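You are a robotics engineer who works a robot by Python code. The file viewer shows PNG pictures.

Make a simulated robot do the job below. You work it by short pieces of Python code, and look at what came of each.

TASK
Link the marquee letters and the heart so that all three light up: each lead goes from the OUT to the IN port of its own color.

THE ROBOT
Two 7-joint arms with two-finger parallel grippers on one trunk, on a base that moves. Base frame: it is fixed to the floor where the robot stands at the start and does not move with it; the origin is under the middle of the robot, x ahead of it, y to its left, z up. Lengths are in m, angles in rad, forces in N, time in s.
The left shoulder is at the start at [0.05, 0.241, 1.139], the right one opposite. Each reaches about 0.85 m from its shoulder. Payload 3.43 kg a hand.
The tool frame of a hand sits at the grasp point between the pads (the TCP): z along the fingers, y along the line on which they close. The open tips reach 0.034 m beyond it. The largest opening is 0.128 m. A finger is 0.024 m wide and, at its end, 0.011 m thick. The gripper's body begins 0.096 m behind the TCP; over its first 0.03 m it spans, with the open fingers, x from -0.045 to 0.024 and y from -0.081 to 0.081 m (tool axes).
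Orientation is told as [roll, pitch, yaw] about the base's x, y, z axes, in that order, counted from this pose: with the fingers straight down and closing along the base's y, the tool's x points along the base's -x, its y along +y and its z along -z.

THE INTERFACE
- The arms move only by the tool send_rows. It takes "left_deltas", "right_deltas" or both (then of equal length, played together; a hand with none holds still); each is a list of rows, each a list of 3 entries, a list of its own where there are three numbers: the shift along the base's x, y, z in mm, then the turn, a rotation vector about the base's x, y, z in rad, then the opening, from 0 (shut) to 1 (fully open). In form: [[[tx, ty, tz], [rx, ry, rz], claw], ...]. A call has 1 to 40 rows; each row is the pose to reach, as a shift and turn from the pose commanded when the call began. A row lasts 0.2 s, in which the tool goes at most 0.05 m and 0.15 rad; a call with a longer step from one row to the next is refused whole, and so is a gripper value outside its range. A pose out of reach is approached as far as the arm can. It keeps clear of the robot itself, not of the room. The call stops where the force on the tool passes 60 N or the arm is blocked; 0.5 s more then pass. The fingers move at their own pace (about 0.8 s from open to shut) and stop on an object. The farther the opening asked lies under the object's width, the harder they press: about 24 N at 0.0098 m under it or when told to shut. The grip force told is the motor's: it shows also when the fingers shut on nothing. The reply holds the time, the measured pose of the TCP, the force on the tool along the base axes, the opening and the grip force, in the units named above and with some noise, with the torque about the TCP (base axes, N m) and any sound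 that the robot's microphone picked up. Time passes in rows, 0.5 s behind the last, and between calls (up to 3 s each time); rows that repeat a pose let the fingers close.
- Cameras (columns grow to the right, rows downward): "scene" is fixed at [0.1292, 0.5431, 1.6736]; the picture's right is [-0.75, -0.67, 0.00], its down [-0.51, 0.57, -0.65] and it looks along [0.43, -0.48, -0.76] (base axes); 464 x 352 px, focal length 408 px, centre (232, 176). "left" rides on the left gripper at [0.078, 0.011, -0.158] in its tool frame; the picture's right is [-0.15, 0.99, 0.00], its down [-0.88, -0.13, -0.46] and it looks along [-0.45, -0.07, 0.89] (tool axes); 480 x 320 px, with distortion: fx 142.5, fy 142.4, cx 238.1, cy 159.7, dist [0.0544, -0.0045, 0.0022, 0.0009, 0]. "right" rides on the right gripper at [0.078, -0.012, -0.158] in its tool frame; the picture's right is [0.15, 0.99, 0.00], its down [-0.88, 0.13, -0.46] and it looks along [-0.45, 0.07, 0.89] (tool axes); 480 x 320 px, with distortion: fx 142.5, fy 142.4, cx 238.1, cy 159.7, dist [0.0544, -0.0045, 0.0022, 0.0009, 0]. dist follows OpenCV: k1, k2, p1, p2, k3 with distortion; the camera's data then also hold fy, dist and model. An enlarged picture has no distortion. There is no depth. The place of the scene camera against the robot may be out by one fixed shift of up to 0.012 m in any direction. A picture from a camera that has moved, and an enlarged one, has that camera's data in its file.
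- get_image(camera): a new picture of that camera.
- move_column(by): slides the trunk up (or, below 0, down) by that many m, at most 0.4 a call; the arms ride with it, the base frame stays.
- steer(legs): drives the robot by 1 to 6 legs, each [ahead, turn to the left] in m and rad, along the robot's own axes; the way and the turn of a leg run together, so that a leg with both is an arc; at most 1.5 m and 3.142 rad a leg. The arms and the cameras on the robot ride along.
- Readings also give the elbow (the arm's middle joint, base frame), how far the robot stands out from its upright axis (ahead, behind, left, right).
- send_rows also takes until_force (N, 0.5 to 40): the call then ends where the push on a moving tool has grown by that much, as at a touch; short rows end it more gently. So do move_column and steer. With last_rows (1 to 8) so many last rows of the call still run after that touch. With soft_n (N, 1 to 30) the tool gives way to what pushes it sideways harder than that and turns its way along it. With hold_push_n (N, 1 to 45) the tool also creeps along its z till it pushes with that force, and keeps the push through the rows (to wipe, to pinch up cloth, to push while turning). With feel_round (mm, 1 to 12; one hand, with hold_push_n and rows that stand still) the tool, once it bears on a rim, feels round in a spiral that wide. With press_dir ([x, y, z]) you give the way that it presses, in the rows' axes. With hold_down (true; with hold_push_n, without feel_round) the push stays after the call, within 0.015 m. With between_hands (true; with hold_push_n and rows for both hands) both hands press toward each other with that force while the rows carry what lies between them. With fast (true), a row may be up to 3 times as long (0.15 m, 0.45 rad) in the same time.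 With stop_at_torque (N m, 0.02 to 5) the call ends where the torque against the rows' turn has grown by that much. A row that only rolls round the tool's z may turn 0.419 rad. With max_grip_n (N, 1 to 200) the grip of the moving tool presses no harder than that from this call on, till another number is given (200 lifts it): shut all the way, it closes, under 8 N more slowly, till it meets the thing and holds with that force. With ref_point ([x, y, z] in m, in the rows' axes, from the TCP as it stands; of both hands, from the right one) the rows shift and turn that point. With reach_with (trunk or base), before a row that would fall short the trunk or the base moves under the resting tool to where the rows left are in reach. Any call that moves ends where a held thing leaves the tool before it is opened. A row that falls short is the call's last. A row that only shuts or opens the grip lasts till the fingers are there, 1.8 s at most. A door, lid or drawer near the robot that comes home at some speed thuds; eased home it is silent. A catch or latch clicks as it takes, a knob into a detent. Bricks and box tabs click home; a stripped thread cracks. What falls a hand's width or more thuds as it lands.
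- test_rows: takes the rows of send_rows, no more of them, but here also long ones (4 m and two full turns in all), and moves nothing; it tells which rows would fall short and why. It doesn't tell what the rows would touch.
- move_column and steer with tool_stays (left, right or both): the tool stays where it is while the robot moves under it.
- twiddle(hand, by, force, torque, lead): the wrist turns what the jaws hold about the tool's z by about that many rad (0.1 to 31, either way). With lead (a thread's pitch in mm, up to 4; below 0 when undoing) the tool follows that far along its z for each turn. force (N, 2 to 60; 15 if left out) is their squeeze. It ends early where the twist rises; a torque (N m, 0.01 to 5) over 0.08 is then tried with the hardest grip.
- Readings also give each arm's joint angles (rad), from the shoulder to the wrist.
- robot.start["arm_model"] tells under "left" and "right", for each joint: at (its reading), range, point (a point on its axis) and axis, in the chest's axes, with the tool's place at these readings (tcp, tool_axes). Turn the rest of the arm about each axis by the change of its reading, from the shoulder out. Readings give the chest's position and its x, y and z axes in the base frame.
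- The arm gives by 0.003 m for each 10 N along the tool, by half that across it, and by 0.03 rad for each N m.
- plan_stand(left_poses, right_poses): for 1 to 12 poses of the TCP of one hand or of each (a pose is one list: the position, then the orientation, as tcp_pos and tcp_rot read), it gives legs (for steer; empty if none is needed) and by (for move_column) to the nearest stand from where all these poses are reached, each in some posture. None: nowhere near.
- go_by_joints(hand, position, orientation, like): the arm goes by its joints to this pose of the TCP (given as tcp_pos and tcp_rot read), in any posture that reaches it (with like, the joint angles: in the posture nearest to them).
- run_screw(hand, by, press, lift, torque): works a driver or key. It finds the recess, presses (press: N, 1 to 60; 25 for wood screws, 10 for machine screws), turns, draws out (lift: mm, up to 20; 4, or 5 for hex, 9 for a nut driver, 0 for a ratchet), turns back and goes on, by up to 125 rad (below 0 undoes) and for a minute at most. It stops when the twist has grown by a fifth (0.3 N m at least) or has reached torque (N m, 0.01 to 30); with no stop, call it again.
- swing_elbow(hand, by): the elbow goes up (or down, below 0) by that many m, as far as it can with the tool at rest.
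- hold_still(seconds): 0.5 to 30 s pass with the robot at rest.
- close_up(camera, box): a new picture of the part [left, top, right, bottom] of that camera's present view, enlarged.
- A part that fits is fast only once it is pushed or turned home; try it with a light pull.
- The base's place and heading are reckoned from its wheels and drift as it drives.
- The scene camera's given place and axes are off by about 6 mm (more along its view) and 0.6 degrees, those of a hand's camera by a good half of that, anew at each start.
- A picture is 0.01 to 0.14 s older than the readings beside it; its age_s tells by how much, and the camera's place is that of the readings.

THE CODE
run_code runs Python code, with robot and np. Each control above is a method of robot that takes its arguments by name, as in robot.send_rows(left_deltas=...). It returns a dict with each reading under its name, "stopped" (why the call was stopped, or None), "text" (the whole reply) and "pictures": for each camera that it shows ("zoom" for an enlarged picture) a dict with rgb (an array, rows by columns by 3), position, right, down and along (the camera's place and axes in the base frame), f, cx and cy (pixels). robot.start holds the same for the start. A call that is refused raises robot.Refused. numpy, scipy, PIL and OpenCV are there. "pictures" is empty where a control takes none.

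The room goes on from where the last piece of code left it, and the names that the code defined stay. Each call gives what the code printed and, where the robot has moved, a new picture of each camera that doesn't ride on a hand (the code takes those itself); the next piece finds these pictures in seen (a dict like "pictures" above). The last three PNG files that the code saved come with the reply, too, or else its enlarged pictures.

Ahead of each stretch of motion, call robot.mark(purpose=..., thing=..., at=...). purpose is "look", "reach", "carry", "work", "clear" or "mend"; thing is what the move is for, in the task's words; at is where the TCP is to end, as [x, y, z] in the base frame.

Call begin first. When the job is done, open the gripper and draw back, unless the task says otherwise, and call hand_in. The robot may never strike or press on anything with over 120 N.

Request:
begin()

```text
The code runs in /workdir/runs/start0.
time: 0.0
left_tcp_pos: [0.1903, 0.2381, 1.2166]
left_tcp_rot: [-0.001, -0.002, 0.0]
left_ft_force: [0.6, -0.5, 0.1]
left_torque: [0.0, 0.01, 0.01]
left_finger_gap: 0.128
left_grasp_force: 0.1
left_joint angles: [0.267, 2.334, 0.728, 2.077, -0.367, 1.827, -2.248]
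left_elbow: [0.0047, 0.4582, 1.3567]
right_tcp_pos: [0.304, -0.0049, 1.1357]
right_tcp_rot: [-0.002, 0.0, -0.001]
right_ft_force: [0.0, -0.1, -0.2]
right_torque: [0.0, 0.0, 0.01]
right_finger_gap: 0.1277
right_grasp_force: 0.1
right_joint angles: [1.962, 0.195, -1.192, 1.765, -1.079, 1.909, -1.412]
right_elbow: [0.3313, -0.2814, 1.2641]
trunk travel left (down, up): [-0.31, 0.091]
robot x, y, heading: [-0.0001, 0.0006, 0.001]
stands out: [0.395, 0.28, 0.529, 0.341]
chest position: [0.0012, -0.001, 1.139]
chest axes: [[1.0, 0.0, 0.0], [0.0, 1.0, 0.0], [0.0, 0.0, 1.0]]
at 0 s; pictures: scene
```

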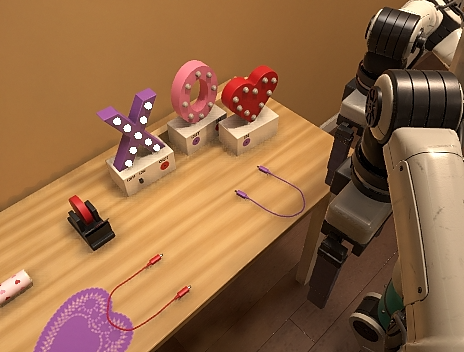

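```python
from PIL import Image
print(robot.start.keys())
for k,v in robot.start['pictures'].items():
    print(k,{a:b for a,b in v.items() if a!='rgb'})
def save(p,name): Image.fromarray(p['rgb']).save(name)
z=robot.close_up(camera='scene',box=[90,120,190,200]); print({a:b for a,b in z['pictures']['zoom'].items() if a!='rgb'}, z['pictures']['zoom']['rgb'].shape)
save(z['pictures']['zoom'],'a.png'); zX=z['pictures']['zoom']
z=robot.close_up(camera='scene',box=[160,90,285,170]); save(z['pictures']['zoom'],'b.png'); zO=z['pictures']['zoom']
z=robot.close_up(camera='scene',box=[80,40,320,230]); save(z['pictures']['zoom'],'c.png')
print(robot.start['arm_model'])
```

```text
dict_keys(['stopped', 'text', 'time', 'left_tcp_pos', 'left_tcp_rot', 'left_ft_force', 'left_torque', 'left_finger_gap', 'left_grasp_force', 'left_joint angles', 'left_elbow', 'right_tcp_pos', 'right_tcp_rot', 'right_ft_force', 'right_torque', 'right_finger_gap', 'right_grasp_force', 'right_joint angles', 'right_elbow', 'trunk travel left (down, up)', 'robot x, y, heading', 'stands out', 'chest position', 'chest axes', 'pictures', 'arm_model'])
scene {'position': array([0.1292, 0.5431, 1.6736]), 'right': array([-0.7463, -0.6656,  0.    ]), 'down': array([-0.5082,  0.5699, -0.6457]), 'along': array([ 0.4298, -0.4819, -0.7636]), 'f': 407.5, 'cx': 232.0, 'cy': 176.0, 'age_s': 0.015}
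right {'position': array([ 0.2276, -0.0152,  1.2945]), 'right': array([-1.453e-01,  9.893e-01,  8.000e-04]), 'down': array([0.8811, 0.129 , 0.455 ]), 'along': array([ 0.4501,  0.0669, -0.8905]), 'f': 142.5, 'cx': 238.1, 'cy': 159.7, 'fy': 142.4, 'dist': array([ 0.0544, -0.0045,  0.0022,  0.0009,  0.    ]), 'model': 'radial', 'age_s': 0.048}
left {'position': array([0.1134, 0.2497, 1.3736]), 'right': array([ 1.462e-01,  9.892e-01, -5.000e-04]), 'down': array([ 0.8801, -0.1299,  0.4567]), 'along': array([ 0.4517, -0.0673, -0.8896]), 'f': 142.5, 'cx': 238.1, 'cy': 159.7, 'fy': 142.4, 'dist': array([ 0.0544, -0.0045,  0.0022,  0.0009,  0.    ]), 'model': 'radial', 'age_s': 0.028}
{'position': array([0.1292, 0.5431, 1.6736]), 'right': array([-0.7463, -0.6656,  0.    ]), 'down': array([-0.5082,  0.5699, -0.6457]), 'along': array([ 0.4298, -0.4819, -0.7636]), 'f': 1793.2, 'cx': 636.8, 'cy': 246.4, 'age_s': 0.015} (352, 464, 3)
{'left': {'at': [0.26669, 2.33281, 0.7285, 2.07694, -0.36565, 1.82736, -2.24851], 'range': [[-1.15192, 2.96706], [-0.40143, 2.56563], [-2.56563, 2.56563], [0.03491, 2.51327], [-2.86234, 2.86234], [-2.00713, 2.00713], [-3.00197, 3.00197]], 'point': [[0.05, 0.1768, 0.0], [0.05, 0.2412, 0.0], [0.0331, 0.3084, 0.0619], [0.0055, 0.4562, 0.2197], [0.0663, 0.3922, 0.2623], [0.1901, 0.2386, 0.3144], [0.1902, 0.2385, 0.2594]], 'axis': [[0.0, -1.0, 0.0], [0.9647, 0.0, 0.2635], [0.1819, -0.7234, -0.666], [0.7844, 0.5152, -0.3454], [-0.6068, 0.7527, -0.2554], [0.7785, 0.6277, 0.0003], [-0.0013, 0.0011, 1.0]], 'slides': [False, False, False, False, False, False, False], 'tcp': [0.1904, 0.2383, 0.0784], 'tool_axes': [[-1.0, -0.0008, -0.0013], [-0.0008, 1.0, -0.0011], [0.0013, -0.0011, -1.0]]}, 'right': {'at': [1.96192, 0.19618, -1.19136, 1.76418, -1.07826, 1.90904, -1.41249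], 'range': [[-1.15192, 2.96706], [-0.40143, 2.56563], [-2.56563, 2.56563], [0.03491, 2.51327], [-2.86234, 2.86234], [-2.00713, 2.00713], [-3.00197, 3.00197]], 'point': [[0.05, -0.1767, 0.0], [0.05, -0.2411, 0.0], [0.1343, -0.2593, 0.0348], [0.3316, -0.2833, 0.1242], [0.3352, -0.1942, 0.1649], [0.3049, -0.0042, 0.2326], [0.3049, -0.0042, 0.1776]], 'axis': [[0.0, -1.0, 0.0], [0.3812, 0.0, -0.9245], [0.9067, -0.1949, 0.3739], [-0.4209, -0.3633, 0.8312], [-0.1487, 0.9315, 0.3319], [-0.9875, -0.1576, 0.0], [-0.0001, 0.0001, -1.0]], 'slides': [False, False, False, False, False, False, False], 'tcp': [0.3049, -0.0042, -0.0034], 'tool_axes': [[-1.0, 0.0001, 0.0001], [0.0001, 1.0, 0.0001], [-0.0001, 0.0001, -1.0]]}}
at 0 s; pictures: a.png, b.png, c.png
```

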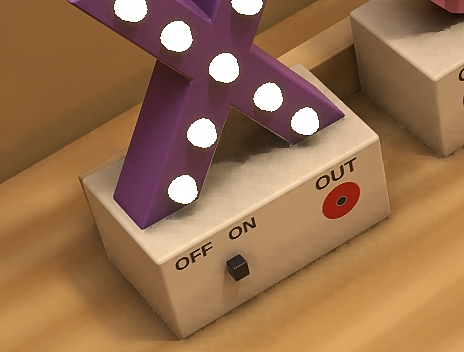

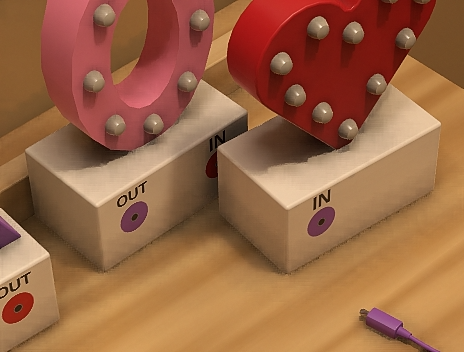

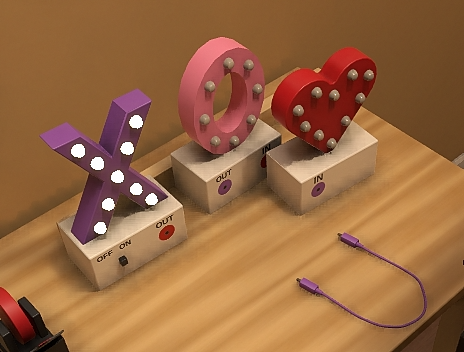

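```python
for c in ['left','right']:
    p=robot.get_image(camera=c)['pictures'][c]
    Image.fromarray(p['rgb']).resize((960,640),Image.LANCZOS).save(c+'.png')
z=robot.close_up(camera='scene',box=[90,235,210,345]); save(z['pictures']['zoom'],'c.png')
```

```text
at 0 s; pictures: left.png, right.png, c.png
```

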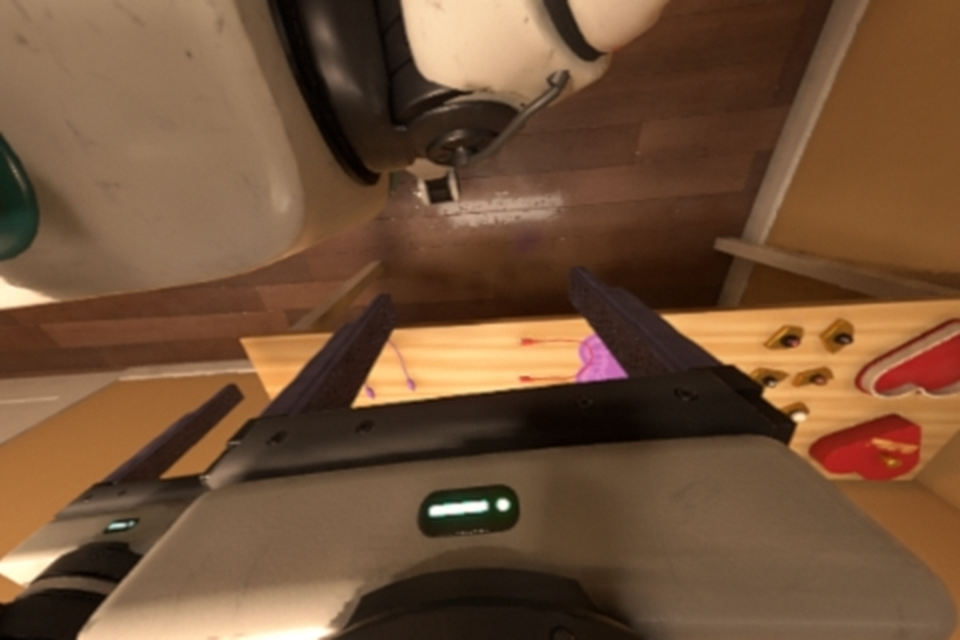

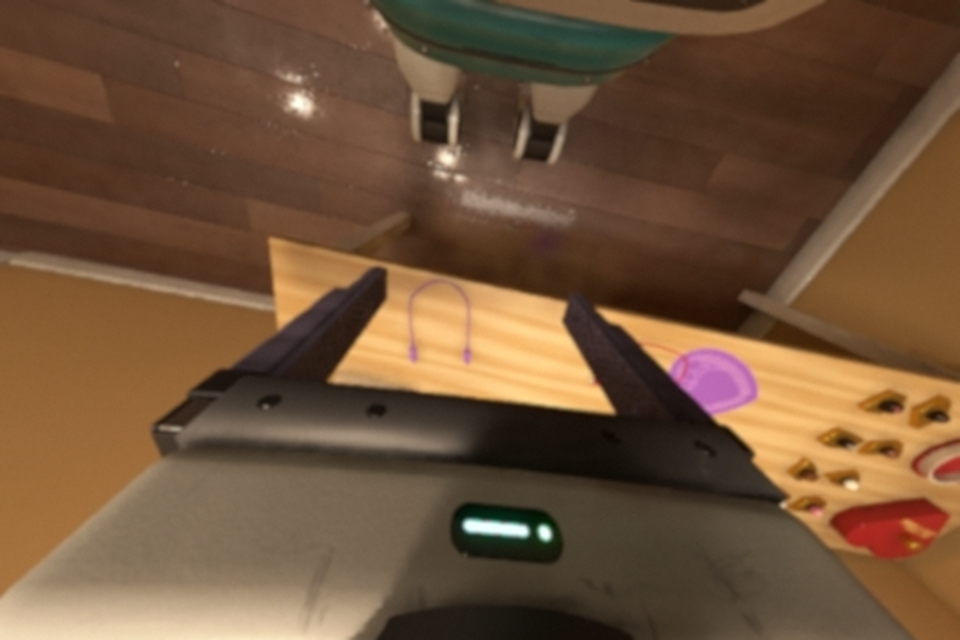

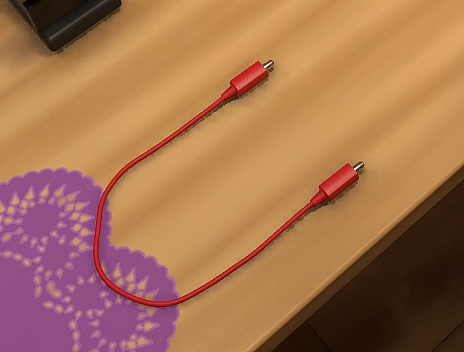

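```python
import cv2
from scipy.spatial.transform import Rotation as Rot
def zoom(cam,box,name=None,scale=2):
    p=robot.close_up(camera=cam,box=[int(b) for b in box])['pictures']['zoom']
    if name:
        im=Image.fromarray(p['rgb']); im.resize((im.width*scale,im.height*scale),Image.BICUBIC).save(name)
    return p
def ray(p,u,v,s=1):
    u=(u+0.5)/s-0.5 if s!=1 else u; v=(v+0.5)/s-0.5 if s!=1 else v
    if 'dist' in p and p['dist'] is not None:
        K=np.array([[p['f'],0,p['cx']],[0,p.get('fy',p['f']),p['cy']],[0,0,1]])
        x,y=cv2.undistortPoints(np.array([[[u,v]]],float),K,np.array(p['dist'])).ravel()
    else:
        x=(u-p['cx'])/p['f']; y=(v-p['cy'])/p.get('fy',p['f'])
    d=p['along']+x*p['right']+y*p['down']
    return np.array(p['position']),d/np.linalg.norm(d)
def onz(p,u,v,z,s=1):
    o,d=ray(p,u,v,s); return o+d*(z-o[2])/d[2]
def tri(rays):
    A=np.zeros((3,3));b=np.zeros(3)
    for o,d in rays:
        M=np.eye(3)-np.outer(d,d);A+=M;b+=M@o
    x=np.linalg.solve(A,b)
    return x,[float(np.linalg.norm(np.cross(x-o,d))) for o,d in rays]
def proj(p,X,s=1):
    v=np.array(X)-p['position']; x=v@p['right']/(v@p['along']); y=v@p['down']/(v@p['along'])
    if 'dist' in p and p['dist'] is not None:
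        k1,k2,p1,p2,k3=p['dist']; r=x*x+y*y; g=1+k1*r+k2*r*r
        x,y=x*g+2*p1*x*y+p2*(r+2*x*x),y*g+p1*(r+2*y*y)+2*p2*x*y
    uv=np.array([p['cx']+p['f']*x,p['cy']+p.get('fy',p['f'])*y])
    return (uv+0.5)*s-0.5
np.set_printoptions(precision=4,suppress=True)
sP=zoom('scene',[225,155,305,215],'a.png')
rP=zoom('right',[190,135,262,183],'b.png')
lP=zoom('left',[165,160,237,208],'c.png')
for p in (sP,rP,lP): print({a:b for a,b in p.items() if a!='rgb'},p['rgb'].shape)
```

```text
{'position': array([0.1292, 0.5431, 1.6736]), 'right': array([-0.7463, -0.6656,  0.    ]), 'down': array([-0.5082,  0.5699, -0.6457]), 'along': array([ 0.4298, -0.4819, -0.7636]), 'f': 2363.8, 'cx': 40.6, 'cy': 123.8, 'age_s': 0.015} (352, 464, 3)
{'position': array([ 0.2276, -0.0152,  1.2945]), 'right': array([-0.1453,  0.9893,  0.0008]), 'down': array([0.8811, 0.129 , 0.455 ]), 'along': array([ 0.4501,  0.0669, -0.8905]), 'f': 951.0, 'cx': 320.1, 'cy': 164.7, 'age_s': 0.048} (320, 480, 3)
{'position': array([0.1134, 0.2497, 1.3736]), 'right': array([ 0.1462,  0.9892, -0.0005]), 'down': array([ 0.8801, -0.1299,  0.4567]), 'along': array([ 0.4517, -0.0673, -0.8896]), 'f': 955.6, 'cx': 485.5, 'cy': -1.6, 'age_s': 0.028} (320, 480, 3)
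at 0 s; pictures: a.png, b.png, c.png
```

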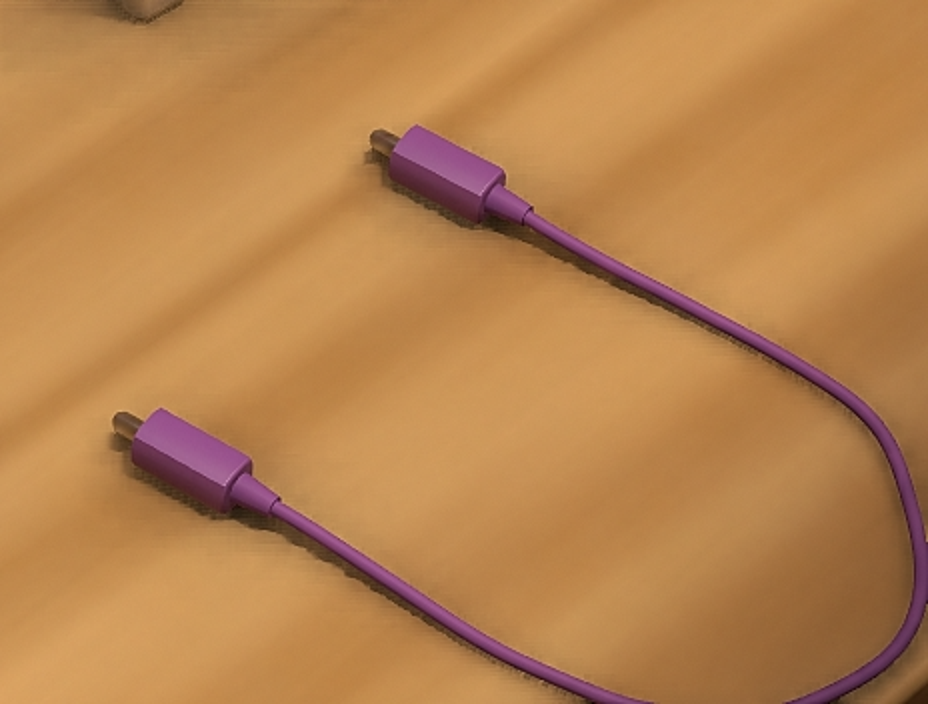

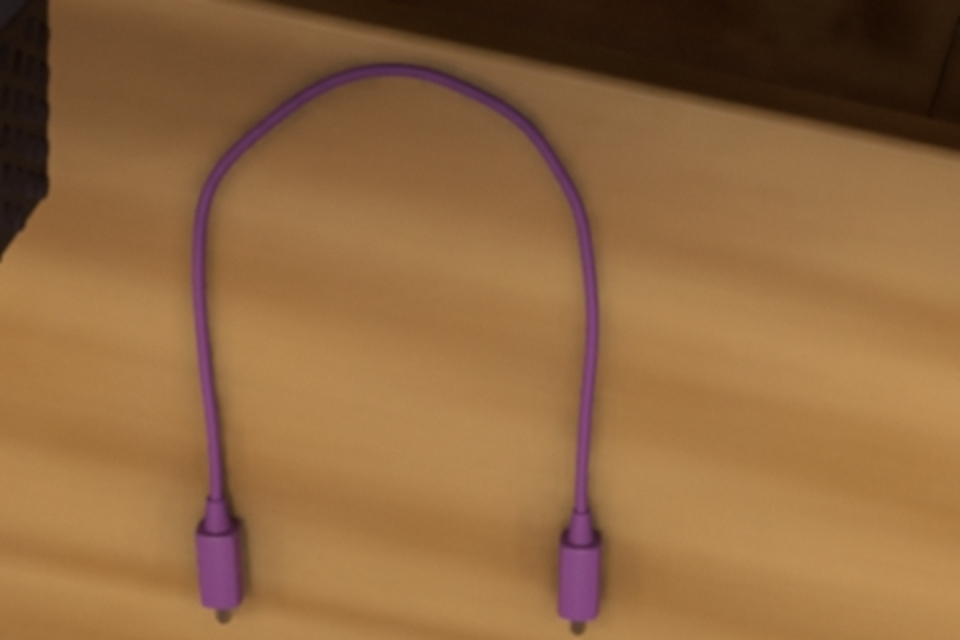

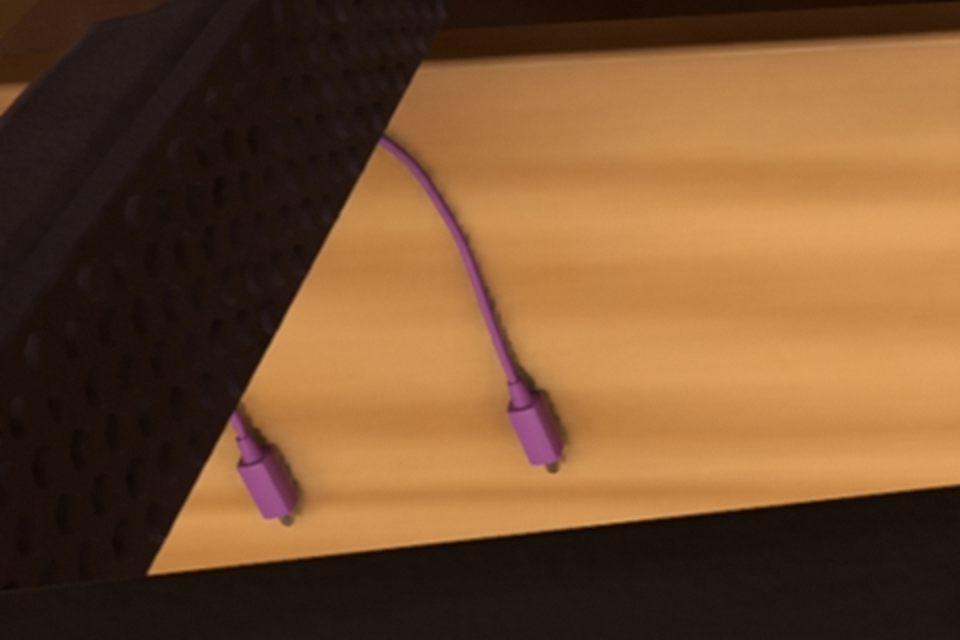

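```python
for nm,(a,b,c) in {'P_R tip':((374,137),(223,619),(288,522)),'P_R boot':((529,215),(216,499),(245,439)),'P_L tip':((116,420),(577,630),(553,469)),'P_L boot':((276,506),(581,513),(515,383))}.items():
    rs=[ray(sP,*a,2),ray(rP,*b,2),ray(lP,*c,2)]
    print(nm,tri(rs),tri(rs[1:])[0],tri(rs[:2])[0])
sR=zoom('scene',[135,245,205,305],'a.png')
lR=zoom('left',[245,155,305,195],'b.png')
sO=zoom('scene',[180,110,260,160],'c.png')
for p in (sR,lR,sO): print({a:b for a,b in p.items() if a in('f','cx','cy')},p['rgb'].shape)
```

```text
P_R tip (array([ 0.5996, -0.0942,  0.7925]), [0.005555491028299258, 0.003519796575667591, 0.002984679566429123]) [ 0.5976 -0.0942  0.7987] [ 0.6012 -0.0939  0.7892]
P_R boot (array([ 0.5545, -0.0979,  0.7938]), [0.005293945406559205, 0.0029709807096362285, 0.002470915312606799]) [ 0.5553 -0.0987  0.7967] [ 0.5556 -0.0983  0.7902]
P_L tip (array([0.5868, 0.0178, 0.7945]), [0.005069828017105715, 0.002885221678174443, 0.0033469996426687587]) [0.5835 0.0171 0.8021] [0.588  0.0188 0.7917]
P_L boot (array([0.5418, 0.0135, 0.7961]), [0.005100086002417638, 0.0028096089657181226, 0.0027399342459729823]) [0.5413 0.0128 0.8009] [0.5426 0.0141 0.7932]
{'f': 2390.9, 'cx': 595.7, 'cy': -404.8} (352, 464, 3)
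{'f': 1143.8, 'cx': -52.6, 'cy': 37.8} (320, 480, 3)
{'f': 2363.8, 'cx': 301.6, 'cy': 413.8} (352, 464, 3)
at 0 s; pictures: a.png, b.png, c.png
```

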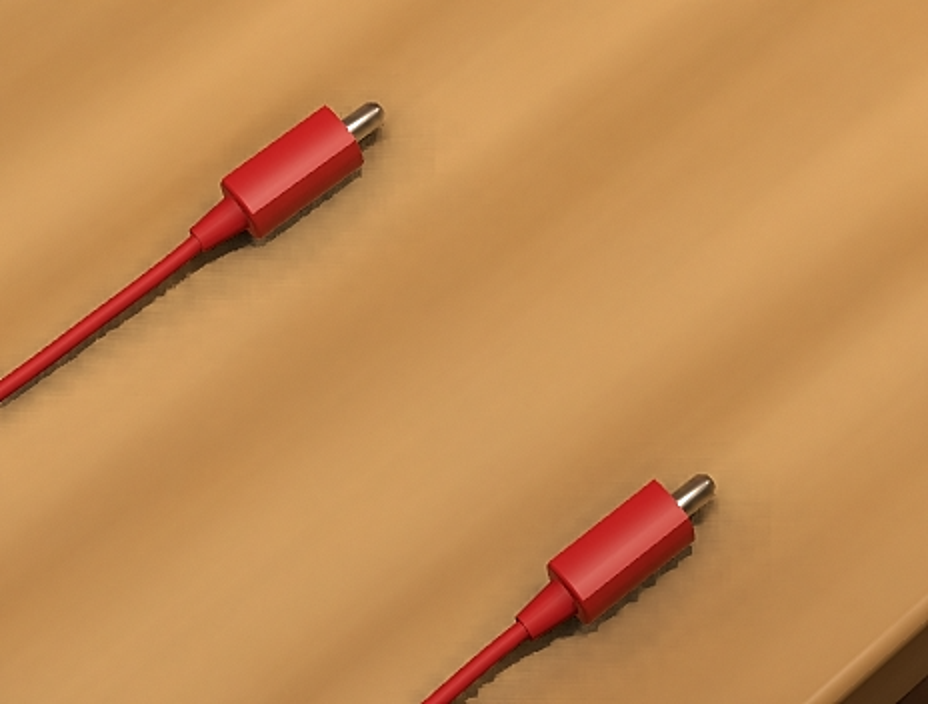

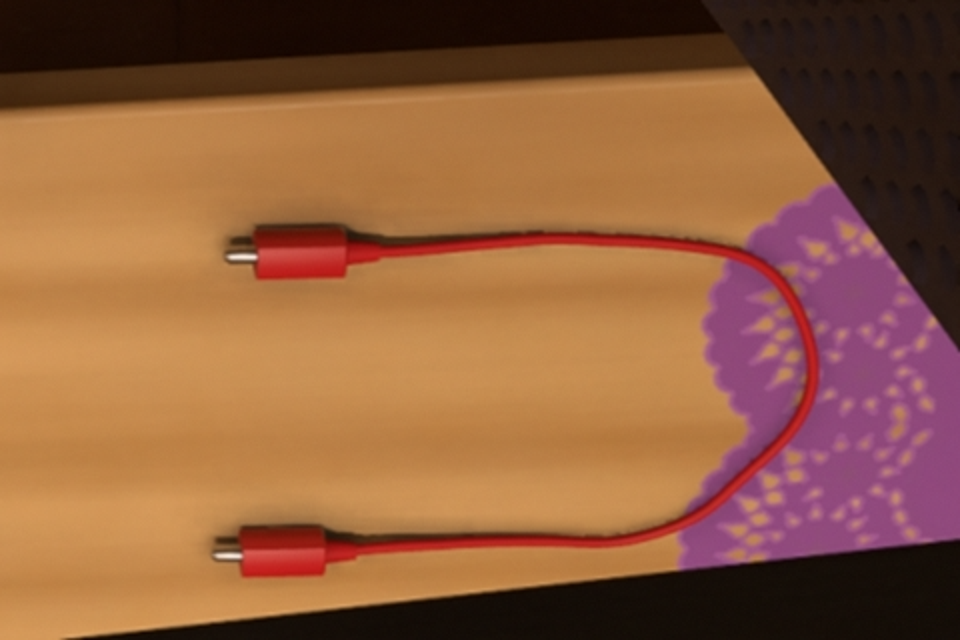

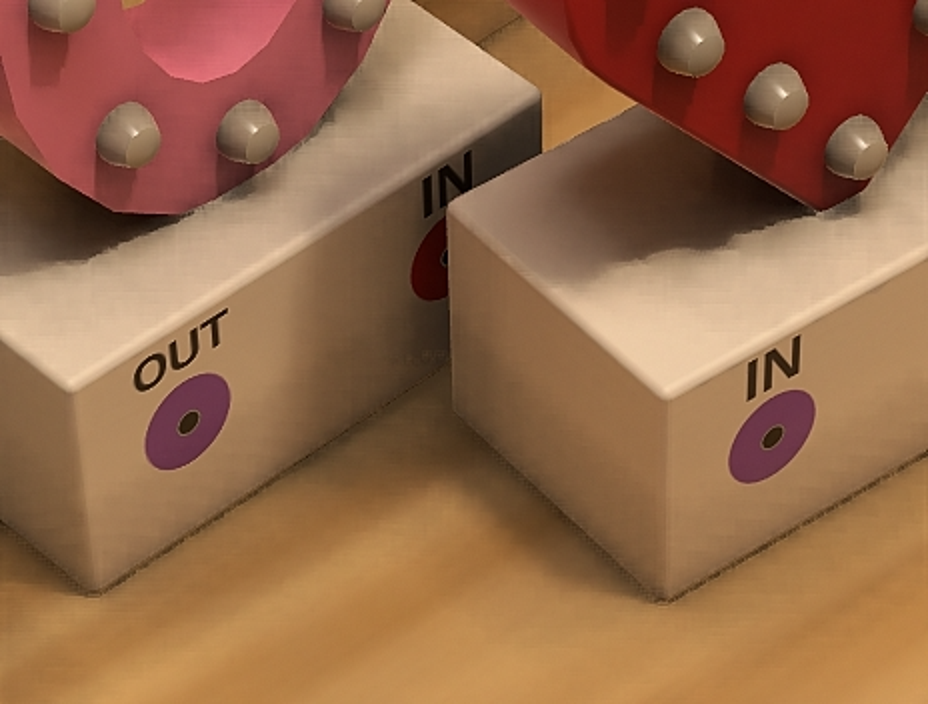

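```python
for nm,(a,c) in {'R_far tip':((381,107),(213,549)),'R_far boot':((196,242),(356,551)),'R_near tip':((712,479),(226,257)),'R_near boot':((523,629),(380,251))}.items():
    rs=[ray(sR,*a,2),ray(lR,*c,2)]
    print(nm,tri(rs),onz(sR,*a,0.794,2))
sX=zoom('scene',[100,140,180,200],'a.png')
sO2=zoom('scene',[158,100,238,160],'b.png')
sH=zoom('scene',[210,100,290,160],'c.png')
```

```text
R_far tip (array([0.5876, 0.283 , 0.7929]), [0.0031092322266954215, 0.0031092322266953933]) [0.5842 0.2855 0.794 ]
R_far boot (array([0.5933, 0.3284, 0.7936]), [0.004213034819971529, 0.004213034819971589]) [0.5892 0.3313 0.794 ]
R_near tip (array([0.4771, 0.2958, 0.7954]), [0.003677897562053288, 0.0036778975620531153]) [0.4743 0.2977 0.794 ]
R_near boot (array([0.4831, 0.3411, 0.7931]), [0.003616979173255603, 0.0036169791732555043]) [0.4794 0.3434 0.794 ]
at 0 s; pictures: a.png, b.png, c.png
```

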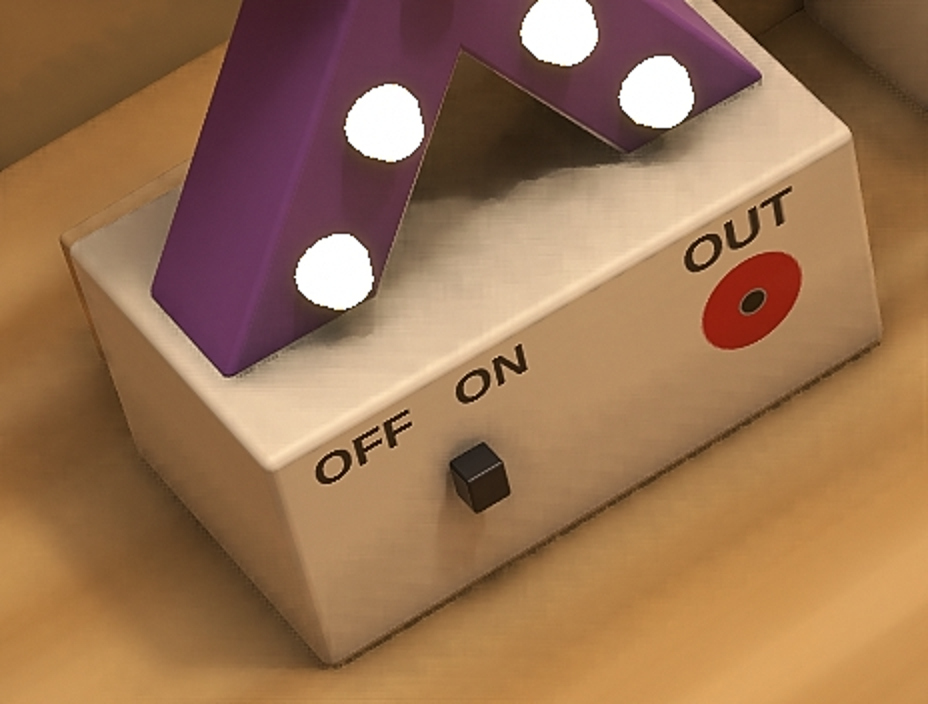

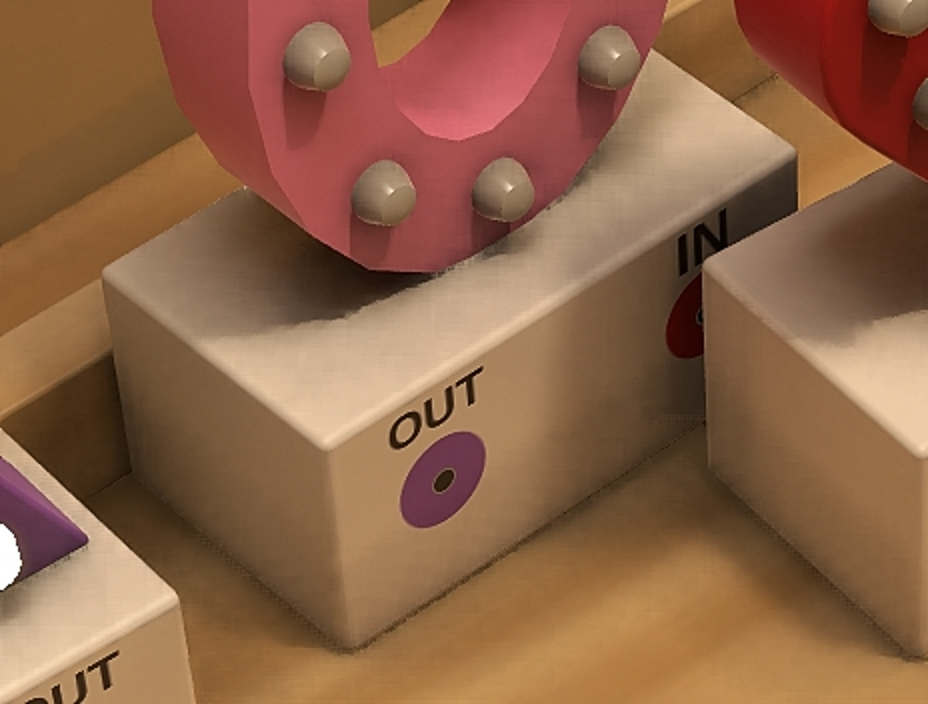

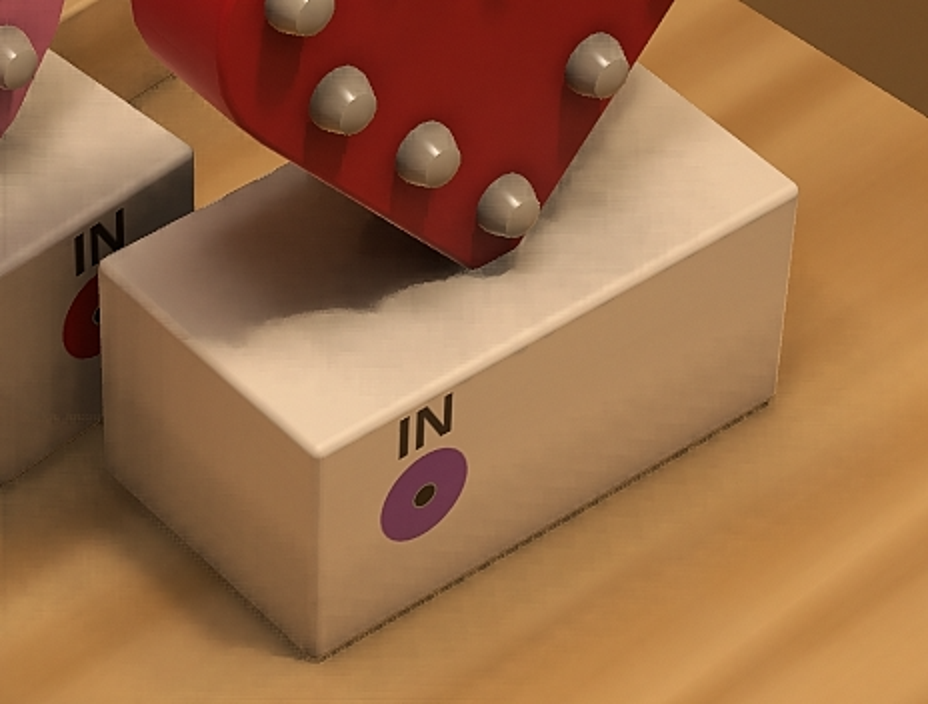

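```python
from scipy.optimize import least_squares
ZT=0.787
# corners: (back?, left?, top?)
obs={'X':(sX,{(0,1,1):(272,468),(0,0,1):(853,133),(0,1,0):(330,665),(0,0,0):(882,338),(1,1,1):(70,245),(1,1,0):(135,448)},{'OUT':(753,301)}),
'O':(sO2,{(0,1,1):(327,447),(0,0,1):(798,152),(0,1,0):(349,652),(1,1,1):(102,272),(1,1,0):(133,477)},{'OUT':(443,481),'IN':(707,314)}),
'H':(sH,{(0,1,1):(319,455),(0,0,1):(799,187),(0,1,0):(317,658),(0,0,0):(776,398),(1,1,1):(99,262),(1,1,0):(105,467)},{'IN':(424,496)})}
def corner(q,dim,k,zt=None):
    zt=ZT if zt is None else zt
    x,y,a=q;D,W,H=dim
    n=np.array([np.cos(a),np.sin(a),0]);l=np.array([-np.sin(a),np.cos(a),0])
    return np.array([x,y,zt])+n*D*k[0]+l*W*(k[1]-.5)+np.array([0,0,H*k[2]])
def res(v):
    r=[]
    for i,(k,(p,cs,_)) in enumerate(obs.items()):
        for c,uv in cs.items(): r+=list(proj(p,corner(v[3+3*i:6+3*i],v[:3],c),2)-uv)
    return r
s=least_squares(res,[.08,.14,.07,.8,.2,0,.8,0,0,.7,-.1,0]); print(s.x,np.abs(s.fun).max())
BX={}
for i,(k,(p,cs,ports)) in enumerate(obs.items()):
    q=s.x[3+3*i:6+3*i];BX[k]=q; n=np.array([np.cos(q[2]),np.sin(q[2]),0]);l=np.array([-n[1],n[0],0]);c=np.array([q[0],q[1],ZT])
    print(k,q,[corner(q,s.x[:3],c)[:2] for c in [(0,0,0),(0,1,0),(1,1,0),(1,0,0)]])
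    for nm,uv in ports.items():
        o,d=ray(p,*uv,2);P=o+d*((c-o)@n)/(d@n);print('  ',nm,P,(P-c)@l,P[2]-ZT)
DIM=s.x[:3]
S0=robot.start['pictures']['scene']
# top-down map
sF=robot.get_image(camera='scene')['pictures']['scene']
xs=np.linspace(1.05,0.35,700);ys=np.linspace(0.6,-0.4,1000)
Xg,Yg=np.meshgrid(xs,ys,indexing='ij');V=np.stack([Xg,Yg,np.full_like(Xg,ZT)],-1)-sF['position']
u=sF['cx']+sF['f']*(V@sF['right'])/(V@sF['along']);v=sF['cy']+sF['f']*(V@sF['down'])/(V@sF['along'])
im=cv2.remap(sF['rgb'],u.astype('f4'),v.astype('f4'),cv2.INTER_CUBIC)
for k,q in BX.items():
    pts=np.array([[(0.6-c[1])*1000,(1.05-c[0])*1000] for c in [corner(q,DIM,c) for c in [(0,0,0),(0,1,0),(1,1,0),(1,0,0)]]],int)
    cv2.polylines(im,[pts],True,(0,255,0),1)
Image.fromarray(im).save('a.png')
```

```text
[ 0.0892  0.1586  0.0731  0.7782  0.1491 -0.1321  0.7713 -0.0671 -0.0773
  0.6532 -0.1611 -0.1776] 4.771752741672117
X [ 0.7782  0.1491 -0.1321] [array([0.7678, 0.0705]), array([0.7887, 0.2277]), array([0.877, 0.216]), array([0.8562, 0.0587])]
   OUT [0.7721 0.1034 0.8246] -0.046061416222922306 0.037592892110611786
O [ 0.7713 -0.0671 -0.0773] [array([ 0.7652, -0.1461]), array([0.7774, 0.012 ]), array([0.8663, 0.0051]), array([ 0.8541, -0.153 ])]
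   OUT [ 0.7748 -0.0224  0.8253] 0.04475878406106929 0.03827878299790266
   IN [ 0.7678 -0.1131  0.8241] -0.04612907088236878 0.037134617627069266
H [ 0.6532 -0.1611 -0.1776] [array([ 0.6392, -0.2392]), array([ 0.6672, -0.0831]), array([ 0.7549, -0.0988]), array([ 0.7269, -0.2549])]
   IN [ 0.6611 -0.1171  0.825 ] 0.0447075616291569 0.03795606141409591
at 0 s; pictures: a.png
```

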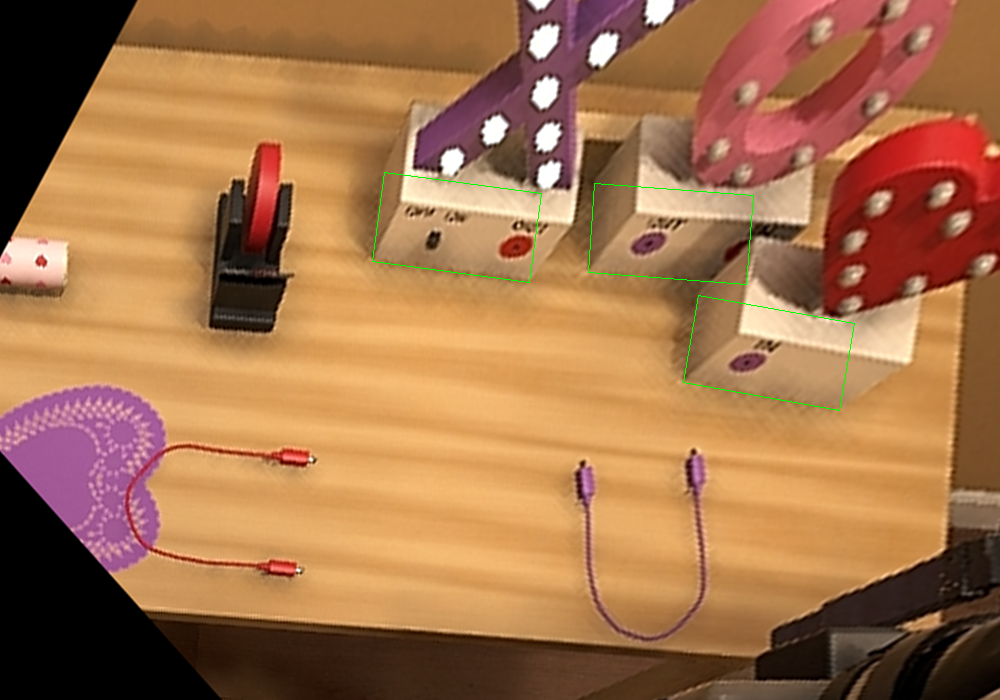

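```python
sHs=zoom('scene',[200,58,300,133],'a.png')
sG=zoom('scene',[270,90,440,320],'b.png')
lF=zoom('left',[110,120,380,240],'c.png')
```

```text
at 0 s; pictures: a.png, b.png, c.png
```

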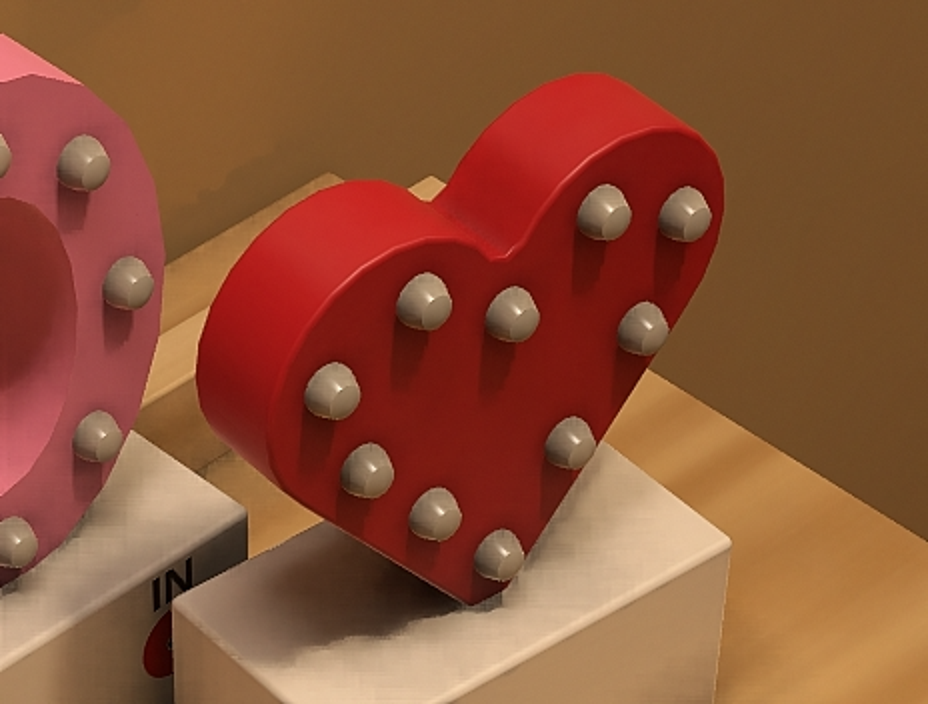

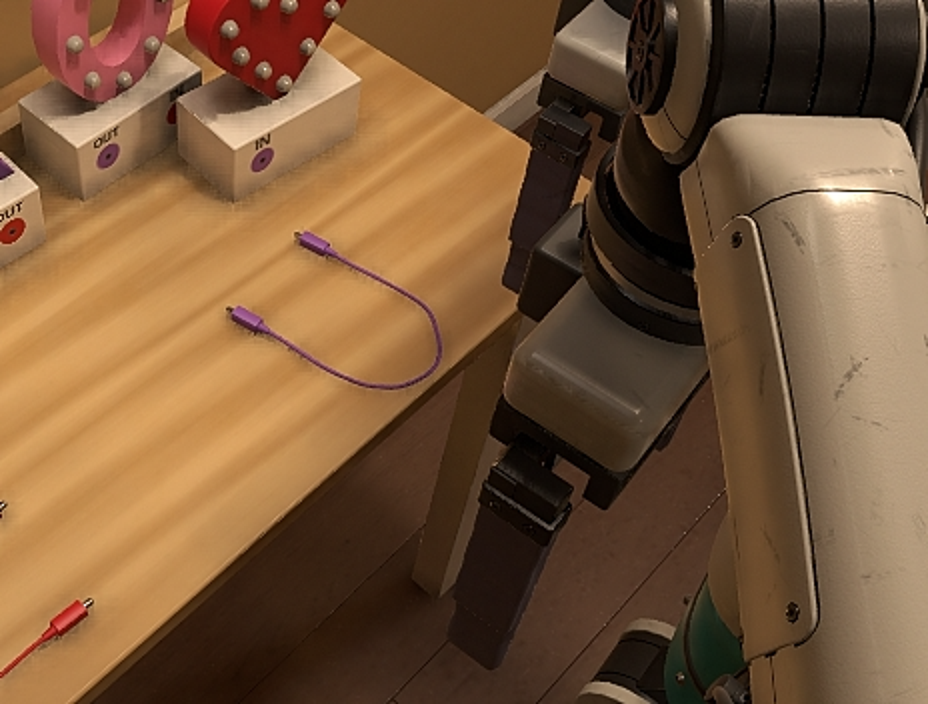

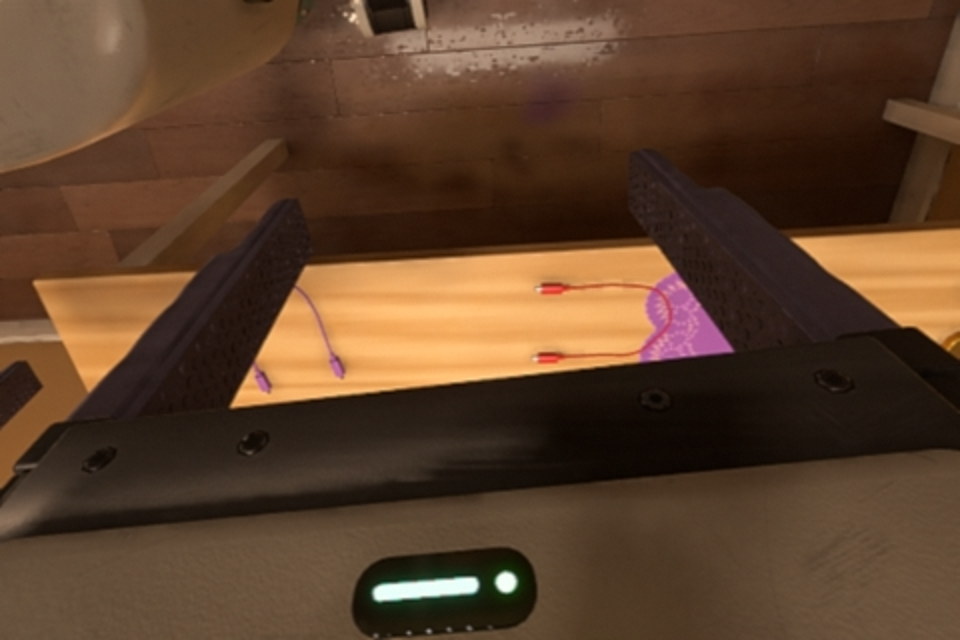

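```python
def onplane(p,u,v,c,n,s=2):
    o,d=ray(p,u,v,s);return o+d*((np.array(c)-o)@n)/(d@n)
def frame(q):
    n=np.array([np.cos(q[2]),np.sin(q[2]),0]);return np.array([q[0],q[1],ZT]),n,np.array([-n[1],n[0],0])
c,n,l=frame(BX['H'])
loc=lambda P:np.array([(P-c)@n,(P-c)@l,P[2]-ZT])
print('notch',loc(onplane(sHs,500,258,c,l)),'notch back',loc(onplane(sHs,432,203,c,l)),'bottom',loc(onz(sHs,490,597,ZT+DIM[2],2)))
for uv in [(268,420),(275,470),(300,505),(300,335),(350,275),(430,238),(660,130),(722,200),(690,300),(470,605),(505,590)]:
    print(uv,loc(onplane(sHs,*uv,c+n*0.025,n)))
print('batten',onz(sO2,85,497,ZT,2),onz(sO2,130,472,ZT,2),onz(sHs,200,472,ZT,2),onz(sHs,431,177,ZT+0.04,2),'table corner',onz(sHs,330,173,ZT,2),onz(sHs,927,540,ZT,2))
R0=np.diag([-1.,1,-1])
def Rof(rpy): return Rot.from_euler('xyz',rpy).as_matrix()@R0
def rpyof(R): return Rot.from_matrix(R@R0.T).as_euler('xyz')
st=robot.start
Rl=Rof(st['left_tcp_rot']);pl=np.array(st['left_tcp_pos'])
for uv in [(630,152),(653,150),(700,187),(724,188),(795,243),(897,326),(296,199),(277,200),(240,247),(218,254),(160,320),(70,420)]:
    print(uv,Rl.T@(onplane(lF,*uv,pl+Rl[:,0]*0.012,Rl[:,0])-pl))
def ori(yaw,pitch,roll=0):
    # plug axis heading yaw; hand leans back by pitch; roll>0 leans the hand to the left
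    return Rot.from_euler('z',yaw).as_matrix()@Rot.from_euler('x',-roll).as_matrix()@Rot.from_euler('y',-pitch).as_matrix()@R0
def pose(P,R,back=0.028): return list(np.array(P)-R[:,2]*back)+list(rpyof(R))
pt=np.radians(35)
Lp=[pose([0.58,-0.096,0.794],ori(0.08,pt)),pose([0.645,-0.16,0.825],ori(-0.1,pt)),pose([0.765,-0.022,0.825],ori(-0.08,pt)),pose([0.76,-0.113,0.825],ori(-0.08,pt,0.6)),pose([0.77,0.103,0.825],ori(-0.1,pt)),pose([0.48,0.32,0.794],ori(-1.7,pt)),pose([0.59,0.305,0.794],ori(-1.7,pt))]
Rp=[pose([0.697,-0.175,0.82],ori(np.pi/2-0.178,np.radians(55))),pose([0.695,-0.22,0.82],ori(np.pi/2-0.08,np.radians(55)))]
print(robot.plan_stand(left_poses=Lp,right_poses=Rp))
print(robot.plan_stand(left_poses=Lp))
```

```text
notch [ 0.0304 -0.      0.2039] notch back [ 0.0616 -0.      0.2051] bottom [ 0.0279 -0.0008  0.0731]
(268, 420) [0.025  0.0898 0.1929]
(275, 470) [0.025  0.0874 0.1734]
(300, 505) [0.025  0.0782 0.1553]
(300, 335) [0.025  0.0783 0.2174]
(350, 275) [0.025  0.0605 0.2297]
(430, 238) [0.025  0.0316 0.2289]
(660, 130) [ 0.025  -0.0552  0.227 ]
(722, 200) [ 0.025  -0.0839  0.1892]
(690, 300) [ 0.025  -0.0744  0.1563]
(470, 605) [0.025  0.0101 0.0779]
(505, 590) [ 0.025  -0.0044  0.0761]
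batten [0.8702 0.0192 0.787 ] [0.8683 0.0049 0.787 ] [ 0.8495 -0.2123  0.787 ] [ 0.8659 -0.357   0.827 ] table corner [ 0.9315 -0.3754  0.787 ] [ 0.6345 -0.3553  0.787 ]
(630, 152) [0.012  0.0646 0.029 ]
(653, 150) [0.012  0.0724 0.0277]
(700, 187) [ 0.012   0.0737 -0.0105]
(724, 188) [ 0.012   0.0793 -0.0135]
(795, 243) [ 0.012   0.0796 -0.0491]
(897, 326) [ 0.012   0.0791 -0.0813]
(296, 199) [ 0.012  -0.0601  0.029 ]
(277, 200) [ 0.012  -0.0681  0.0309]
(240, 247) [ 0.012  -0.0676 -0.0088]
(218, 254) [ 0.012  -0.0735 -0.0119]
(160, 320) [ 0.012  -0.0737 -0.0474]
(70, 420) [ 0.012  -0.0743 -0.0809]
{'stopped': None, 'text': 'legs: [[0.225, 0.0]]\nby: 0.0', 'legs': [[0.225, 0.0]], 'by': 0.0, 'pictures': {}}
{'stopped': None, 'text': 'legs: [[0.15, 0.0]]\nby: 0.0', 'legs': [[0.15, 0.0]], 'by': 0.0, 'pictures': {}}
at 0 s; pictures: scene
```

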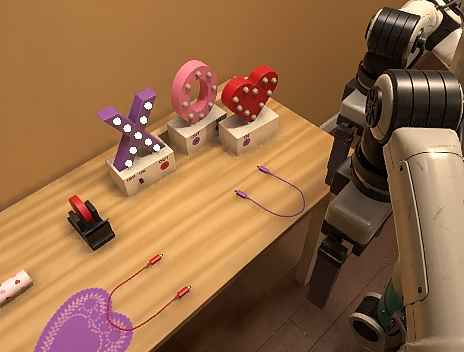

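```python
rp=robot.start['pictures']['right']
for uv in [(250,40),(300,38),(300,18),(218,72),(268,82)]:
    print(uv,onz(rp,*uv,0.75),onz(rp,*uv,0.2),onz(rp,*uv,0.04))
print('leg',onz(rp,202,108,0),'edge',onz(rp,135,119,ZT),onz(rp,270,148,ZT))
cur={h:(np.array(st[h+'_tcp_pos']),Rof(st[h+'_tcp_rot'])) for h in('left','right')}
def row(h,p,R,g,base=None):
    p0,Rr=base or cur[h]
    return [list(map(float,(np.array(p)-p0)*1000)),list(map(float,Rot.from_matrix(R@Rr.T).as_rotvec())),float(g)]
def tcp(P,R,back=0.028): return np.array(P)-R[:,2]*back
pt=np.radians(40)
for D in (0.2,0.23):
    sh=np.array([D,0,0])
    Rh=ori(np.pi/2-0.178,np.radians(60))
    hc=c+n*0.0446+np.array([0,0,0.03])
    rows=[row('right',tcp(P,Rh,0.034)-sh,Rh,1) for P in [hc-l*0.12+[0,0,0.07],hc-l*0.01,hc-l*0.055]]
    print(D,robot.test_rows(right_deltas=rows)['text'])
    seq=[([0.58,0.016,0.85],ori(0.08,pt)),([0.57,0.016,0.794],ori(0.08,pt)),([0.765,-0.022,0.825],ori(-0.08,pt)),([0.48,0.32,0.794],ori(-1.7,pt)),([0.6,0.1,0.85],ori(-0.8,pt)),([0.76,-0.113,0.825],ori(-0.08,pt,0.66)),([0.58,0.2,0.85],ori(1.0,pt)),([0.58,0.2,0.794],ori(1.9,pt))]
    print(robot.test_rows(left_deltas=[row('left',cur['left'][0],cur['left'][1],1)]+[row('left',tcp(P,R)-sh,R,.3) for P,R in seq],right_deltas=[rows[0]]*(len(seq)+1))['text'])
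    seq=[([0.58,0.016,0.85],ori(0.08,pt)),([0.59,0.305,0.794],ori(-1.7,pt)),([0.77,0.103,0.825],ori(-0.1,pt)),([0.5,0.3,0.85],ori(-1.7,pt)),([0.5,0.32,0.82],ori(-2.5,pt)),([0.5,0.32,0.794],ori(-3.1,pt))]
    print(robot.test_rows(left_deltas=[row('left',cur['left'][0],cur['left'][1],1)]+[row('left',tcp(P,R)-sh,R,.3) for P,R in seq],right_deltas=[rows[0]]*(len(seq)+1))['text'])
```

```text
(250, 40) [0.1063 0.0025 0.75  ] [-0.0162  0.0204  0.2   ] [-0.0519  0.0256  0.04  ]
(300, 38) [0.083  0.1454 0.75  ] [-0.0631  0.3076  0.2   ] [-0.1056  0.3548  0.04  ]
(300, 18) [0.0435 0.13   0.75  ] [-0.1424  0.2768  0.2   ] [-0.1965  0.3194  0.04  ]
(218, 72) [ 0.1978 -0.0847  0.75  ] [ 0.1678 -0.1548  0.2   ] [ 0.159  -0.1752  0.04  ]
(268, 82) [0.2017 0.0815 0.75  ] [0.1756 0.1792 0.2   ] [0.168  0.2076 0.04  ]
leg [ 0.435  -0.2954  0.    ] edge [ 0.3803 -0.3473  0.787 ] [0.4166 0.1364 0.787 ]
0.2 right hand would fall short: row 1, 2, 3 (row 1: joint 7 at its end (1 is at the shoulder); short by 0.17 m and 0.681 rad; another posture of the arm reaches the last pose; with reach_with the robot looks for a place from which the rows are in reach)
left hand would fall short: row 2, 3, 4, 5, 6, 7, 8, 9 (row 2: the arm would meet the robot's body; short by 0.297 m and 0.454 rad; another posture of the arm reaches the last pose; with reach_with the robot looks for a place from which the rows are in reach)
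right hand would fall short: row 1, 2, 3, 4, 5, 6, 7, 8, 9 (row 1: joint 7 at its end (1 is at the shoulder); short by 0.17 m and 0.681 rad; another posture of the arm reaches the last pose; with reach_with the robot looks for a place from which the rows are in reach)
left hand would fall short: row 2, 3, 4, 5, 6, 7 (row 2: the arm would meet the robot's body; short by 0.297 m and 0.454 rad; another posture of the arm reaches the last pose; with reach_with the robot looks for a place from which the rows are in reach)
right hand would fall short: row 1, 2, 3, 4, 5, 6, 7 (row 1: joint 7 at its end (1 is at the shoulder); short by 0.17 m and 0.681 rad; another posture of the arm reaches the last pose; with reach_with the robot looks for a place from which the rows are in reach)
0.23 right hand would fall short: row 1, 2, 3 (row 1: joint 7 at its end (1 is at the shoulder); short by 0.164 m and 0.681 rad; another posture of the arm reaches the last pose; with reach_with the robot looks for a place from which the rows are in reach)
left hand would fall short: row 2, 3, 4, 5, 6, 7, 8, 9 (row 2: the arm would meet the robot's body; short by 0.29 m and 0.454 rad; another posture of the arm reaches the last pose; with reach_with the robot looks for a place from which the rows are in reach)
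right hand would fall short: row 1, 2, 3, 4, 5, 6, 7, 8, 9 (row 1: joint 7 at its end (1 is at the shoulder); short by 0.164 m and 0.681 rad; another posture of the arm reaches the last pose; with reach_with the robot looks for a place from which the rows are in reach)
left hand would fall short: row 2, 3, 4, 5, 6, 7 (row 2: the arm would meet the robot's body; short by 0.29 m and 0.454 rad; another posture of the arm reaches the last pose; with reach_with the robot looks for a place from which the rows are in reach)
right hand would fall short: row 1, 2, 3, 4, 5, 6, 7 (row 1: joint 7 at its end (1 is at the shoulder); short by 0.164 m and 0.681 rad; another posture of the arm reaches the last pose; with reach_with the robot looks for a place from which the rows are in reach)
at 0 s; pictures: scene
```

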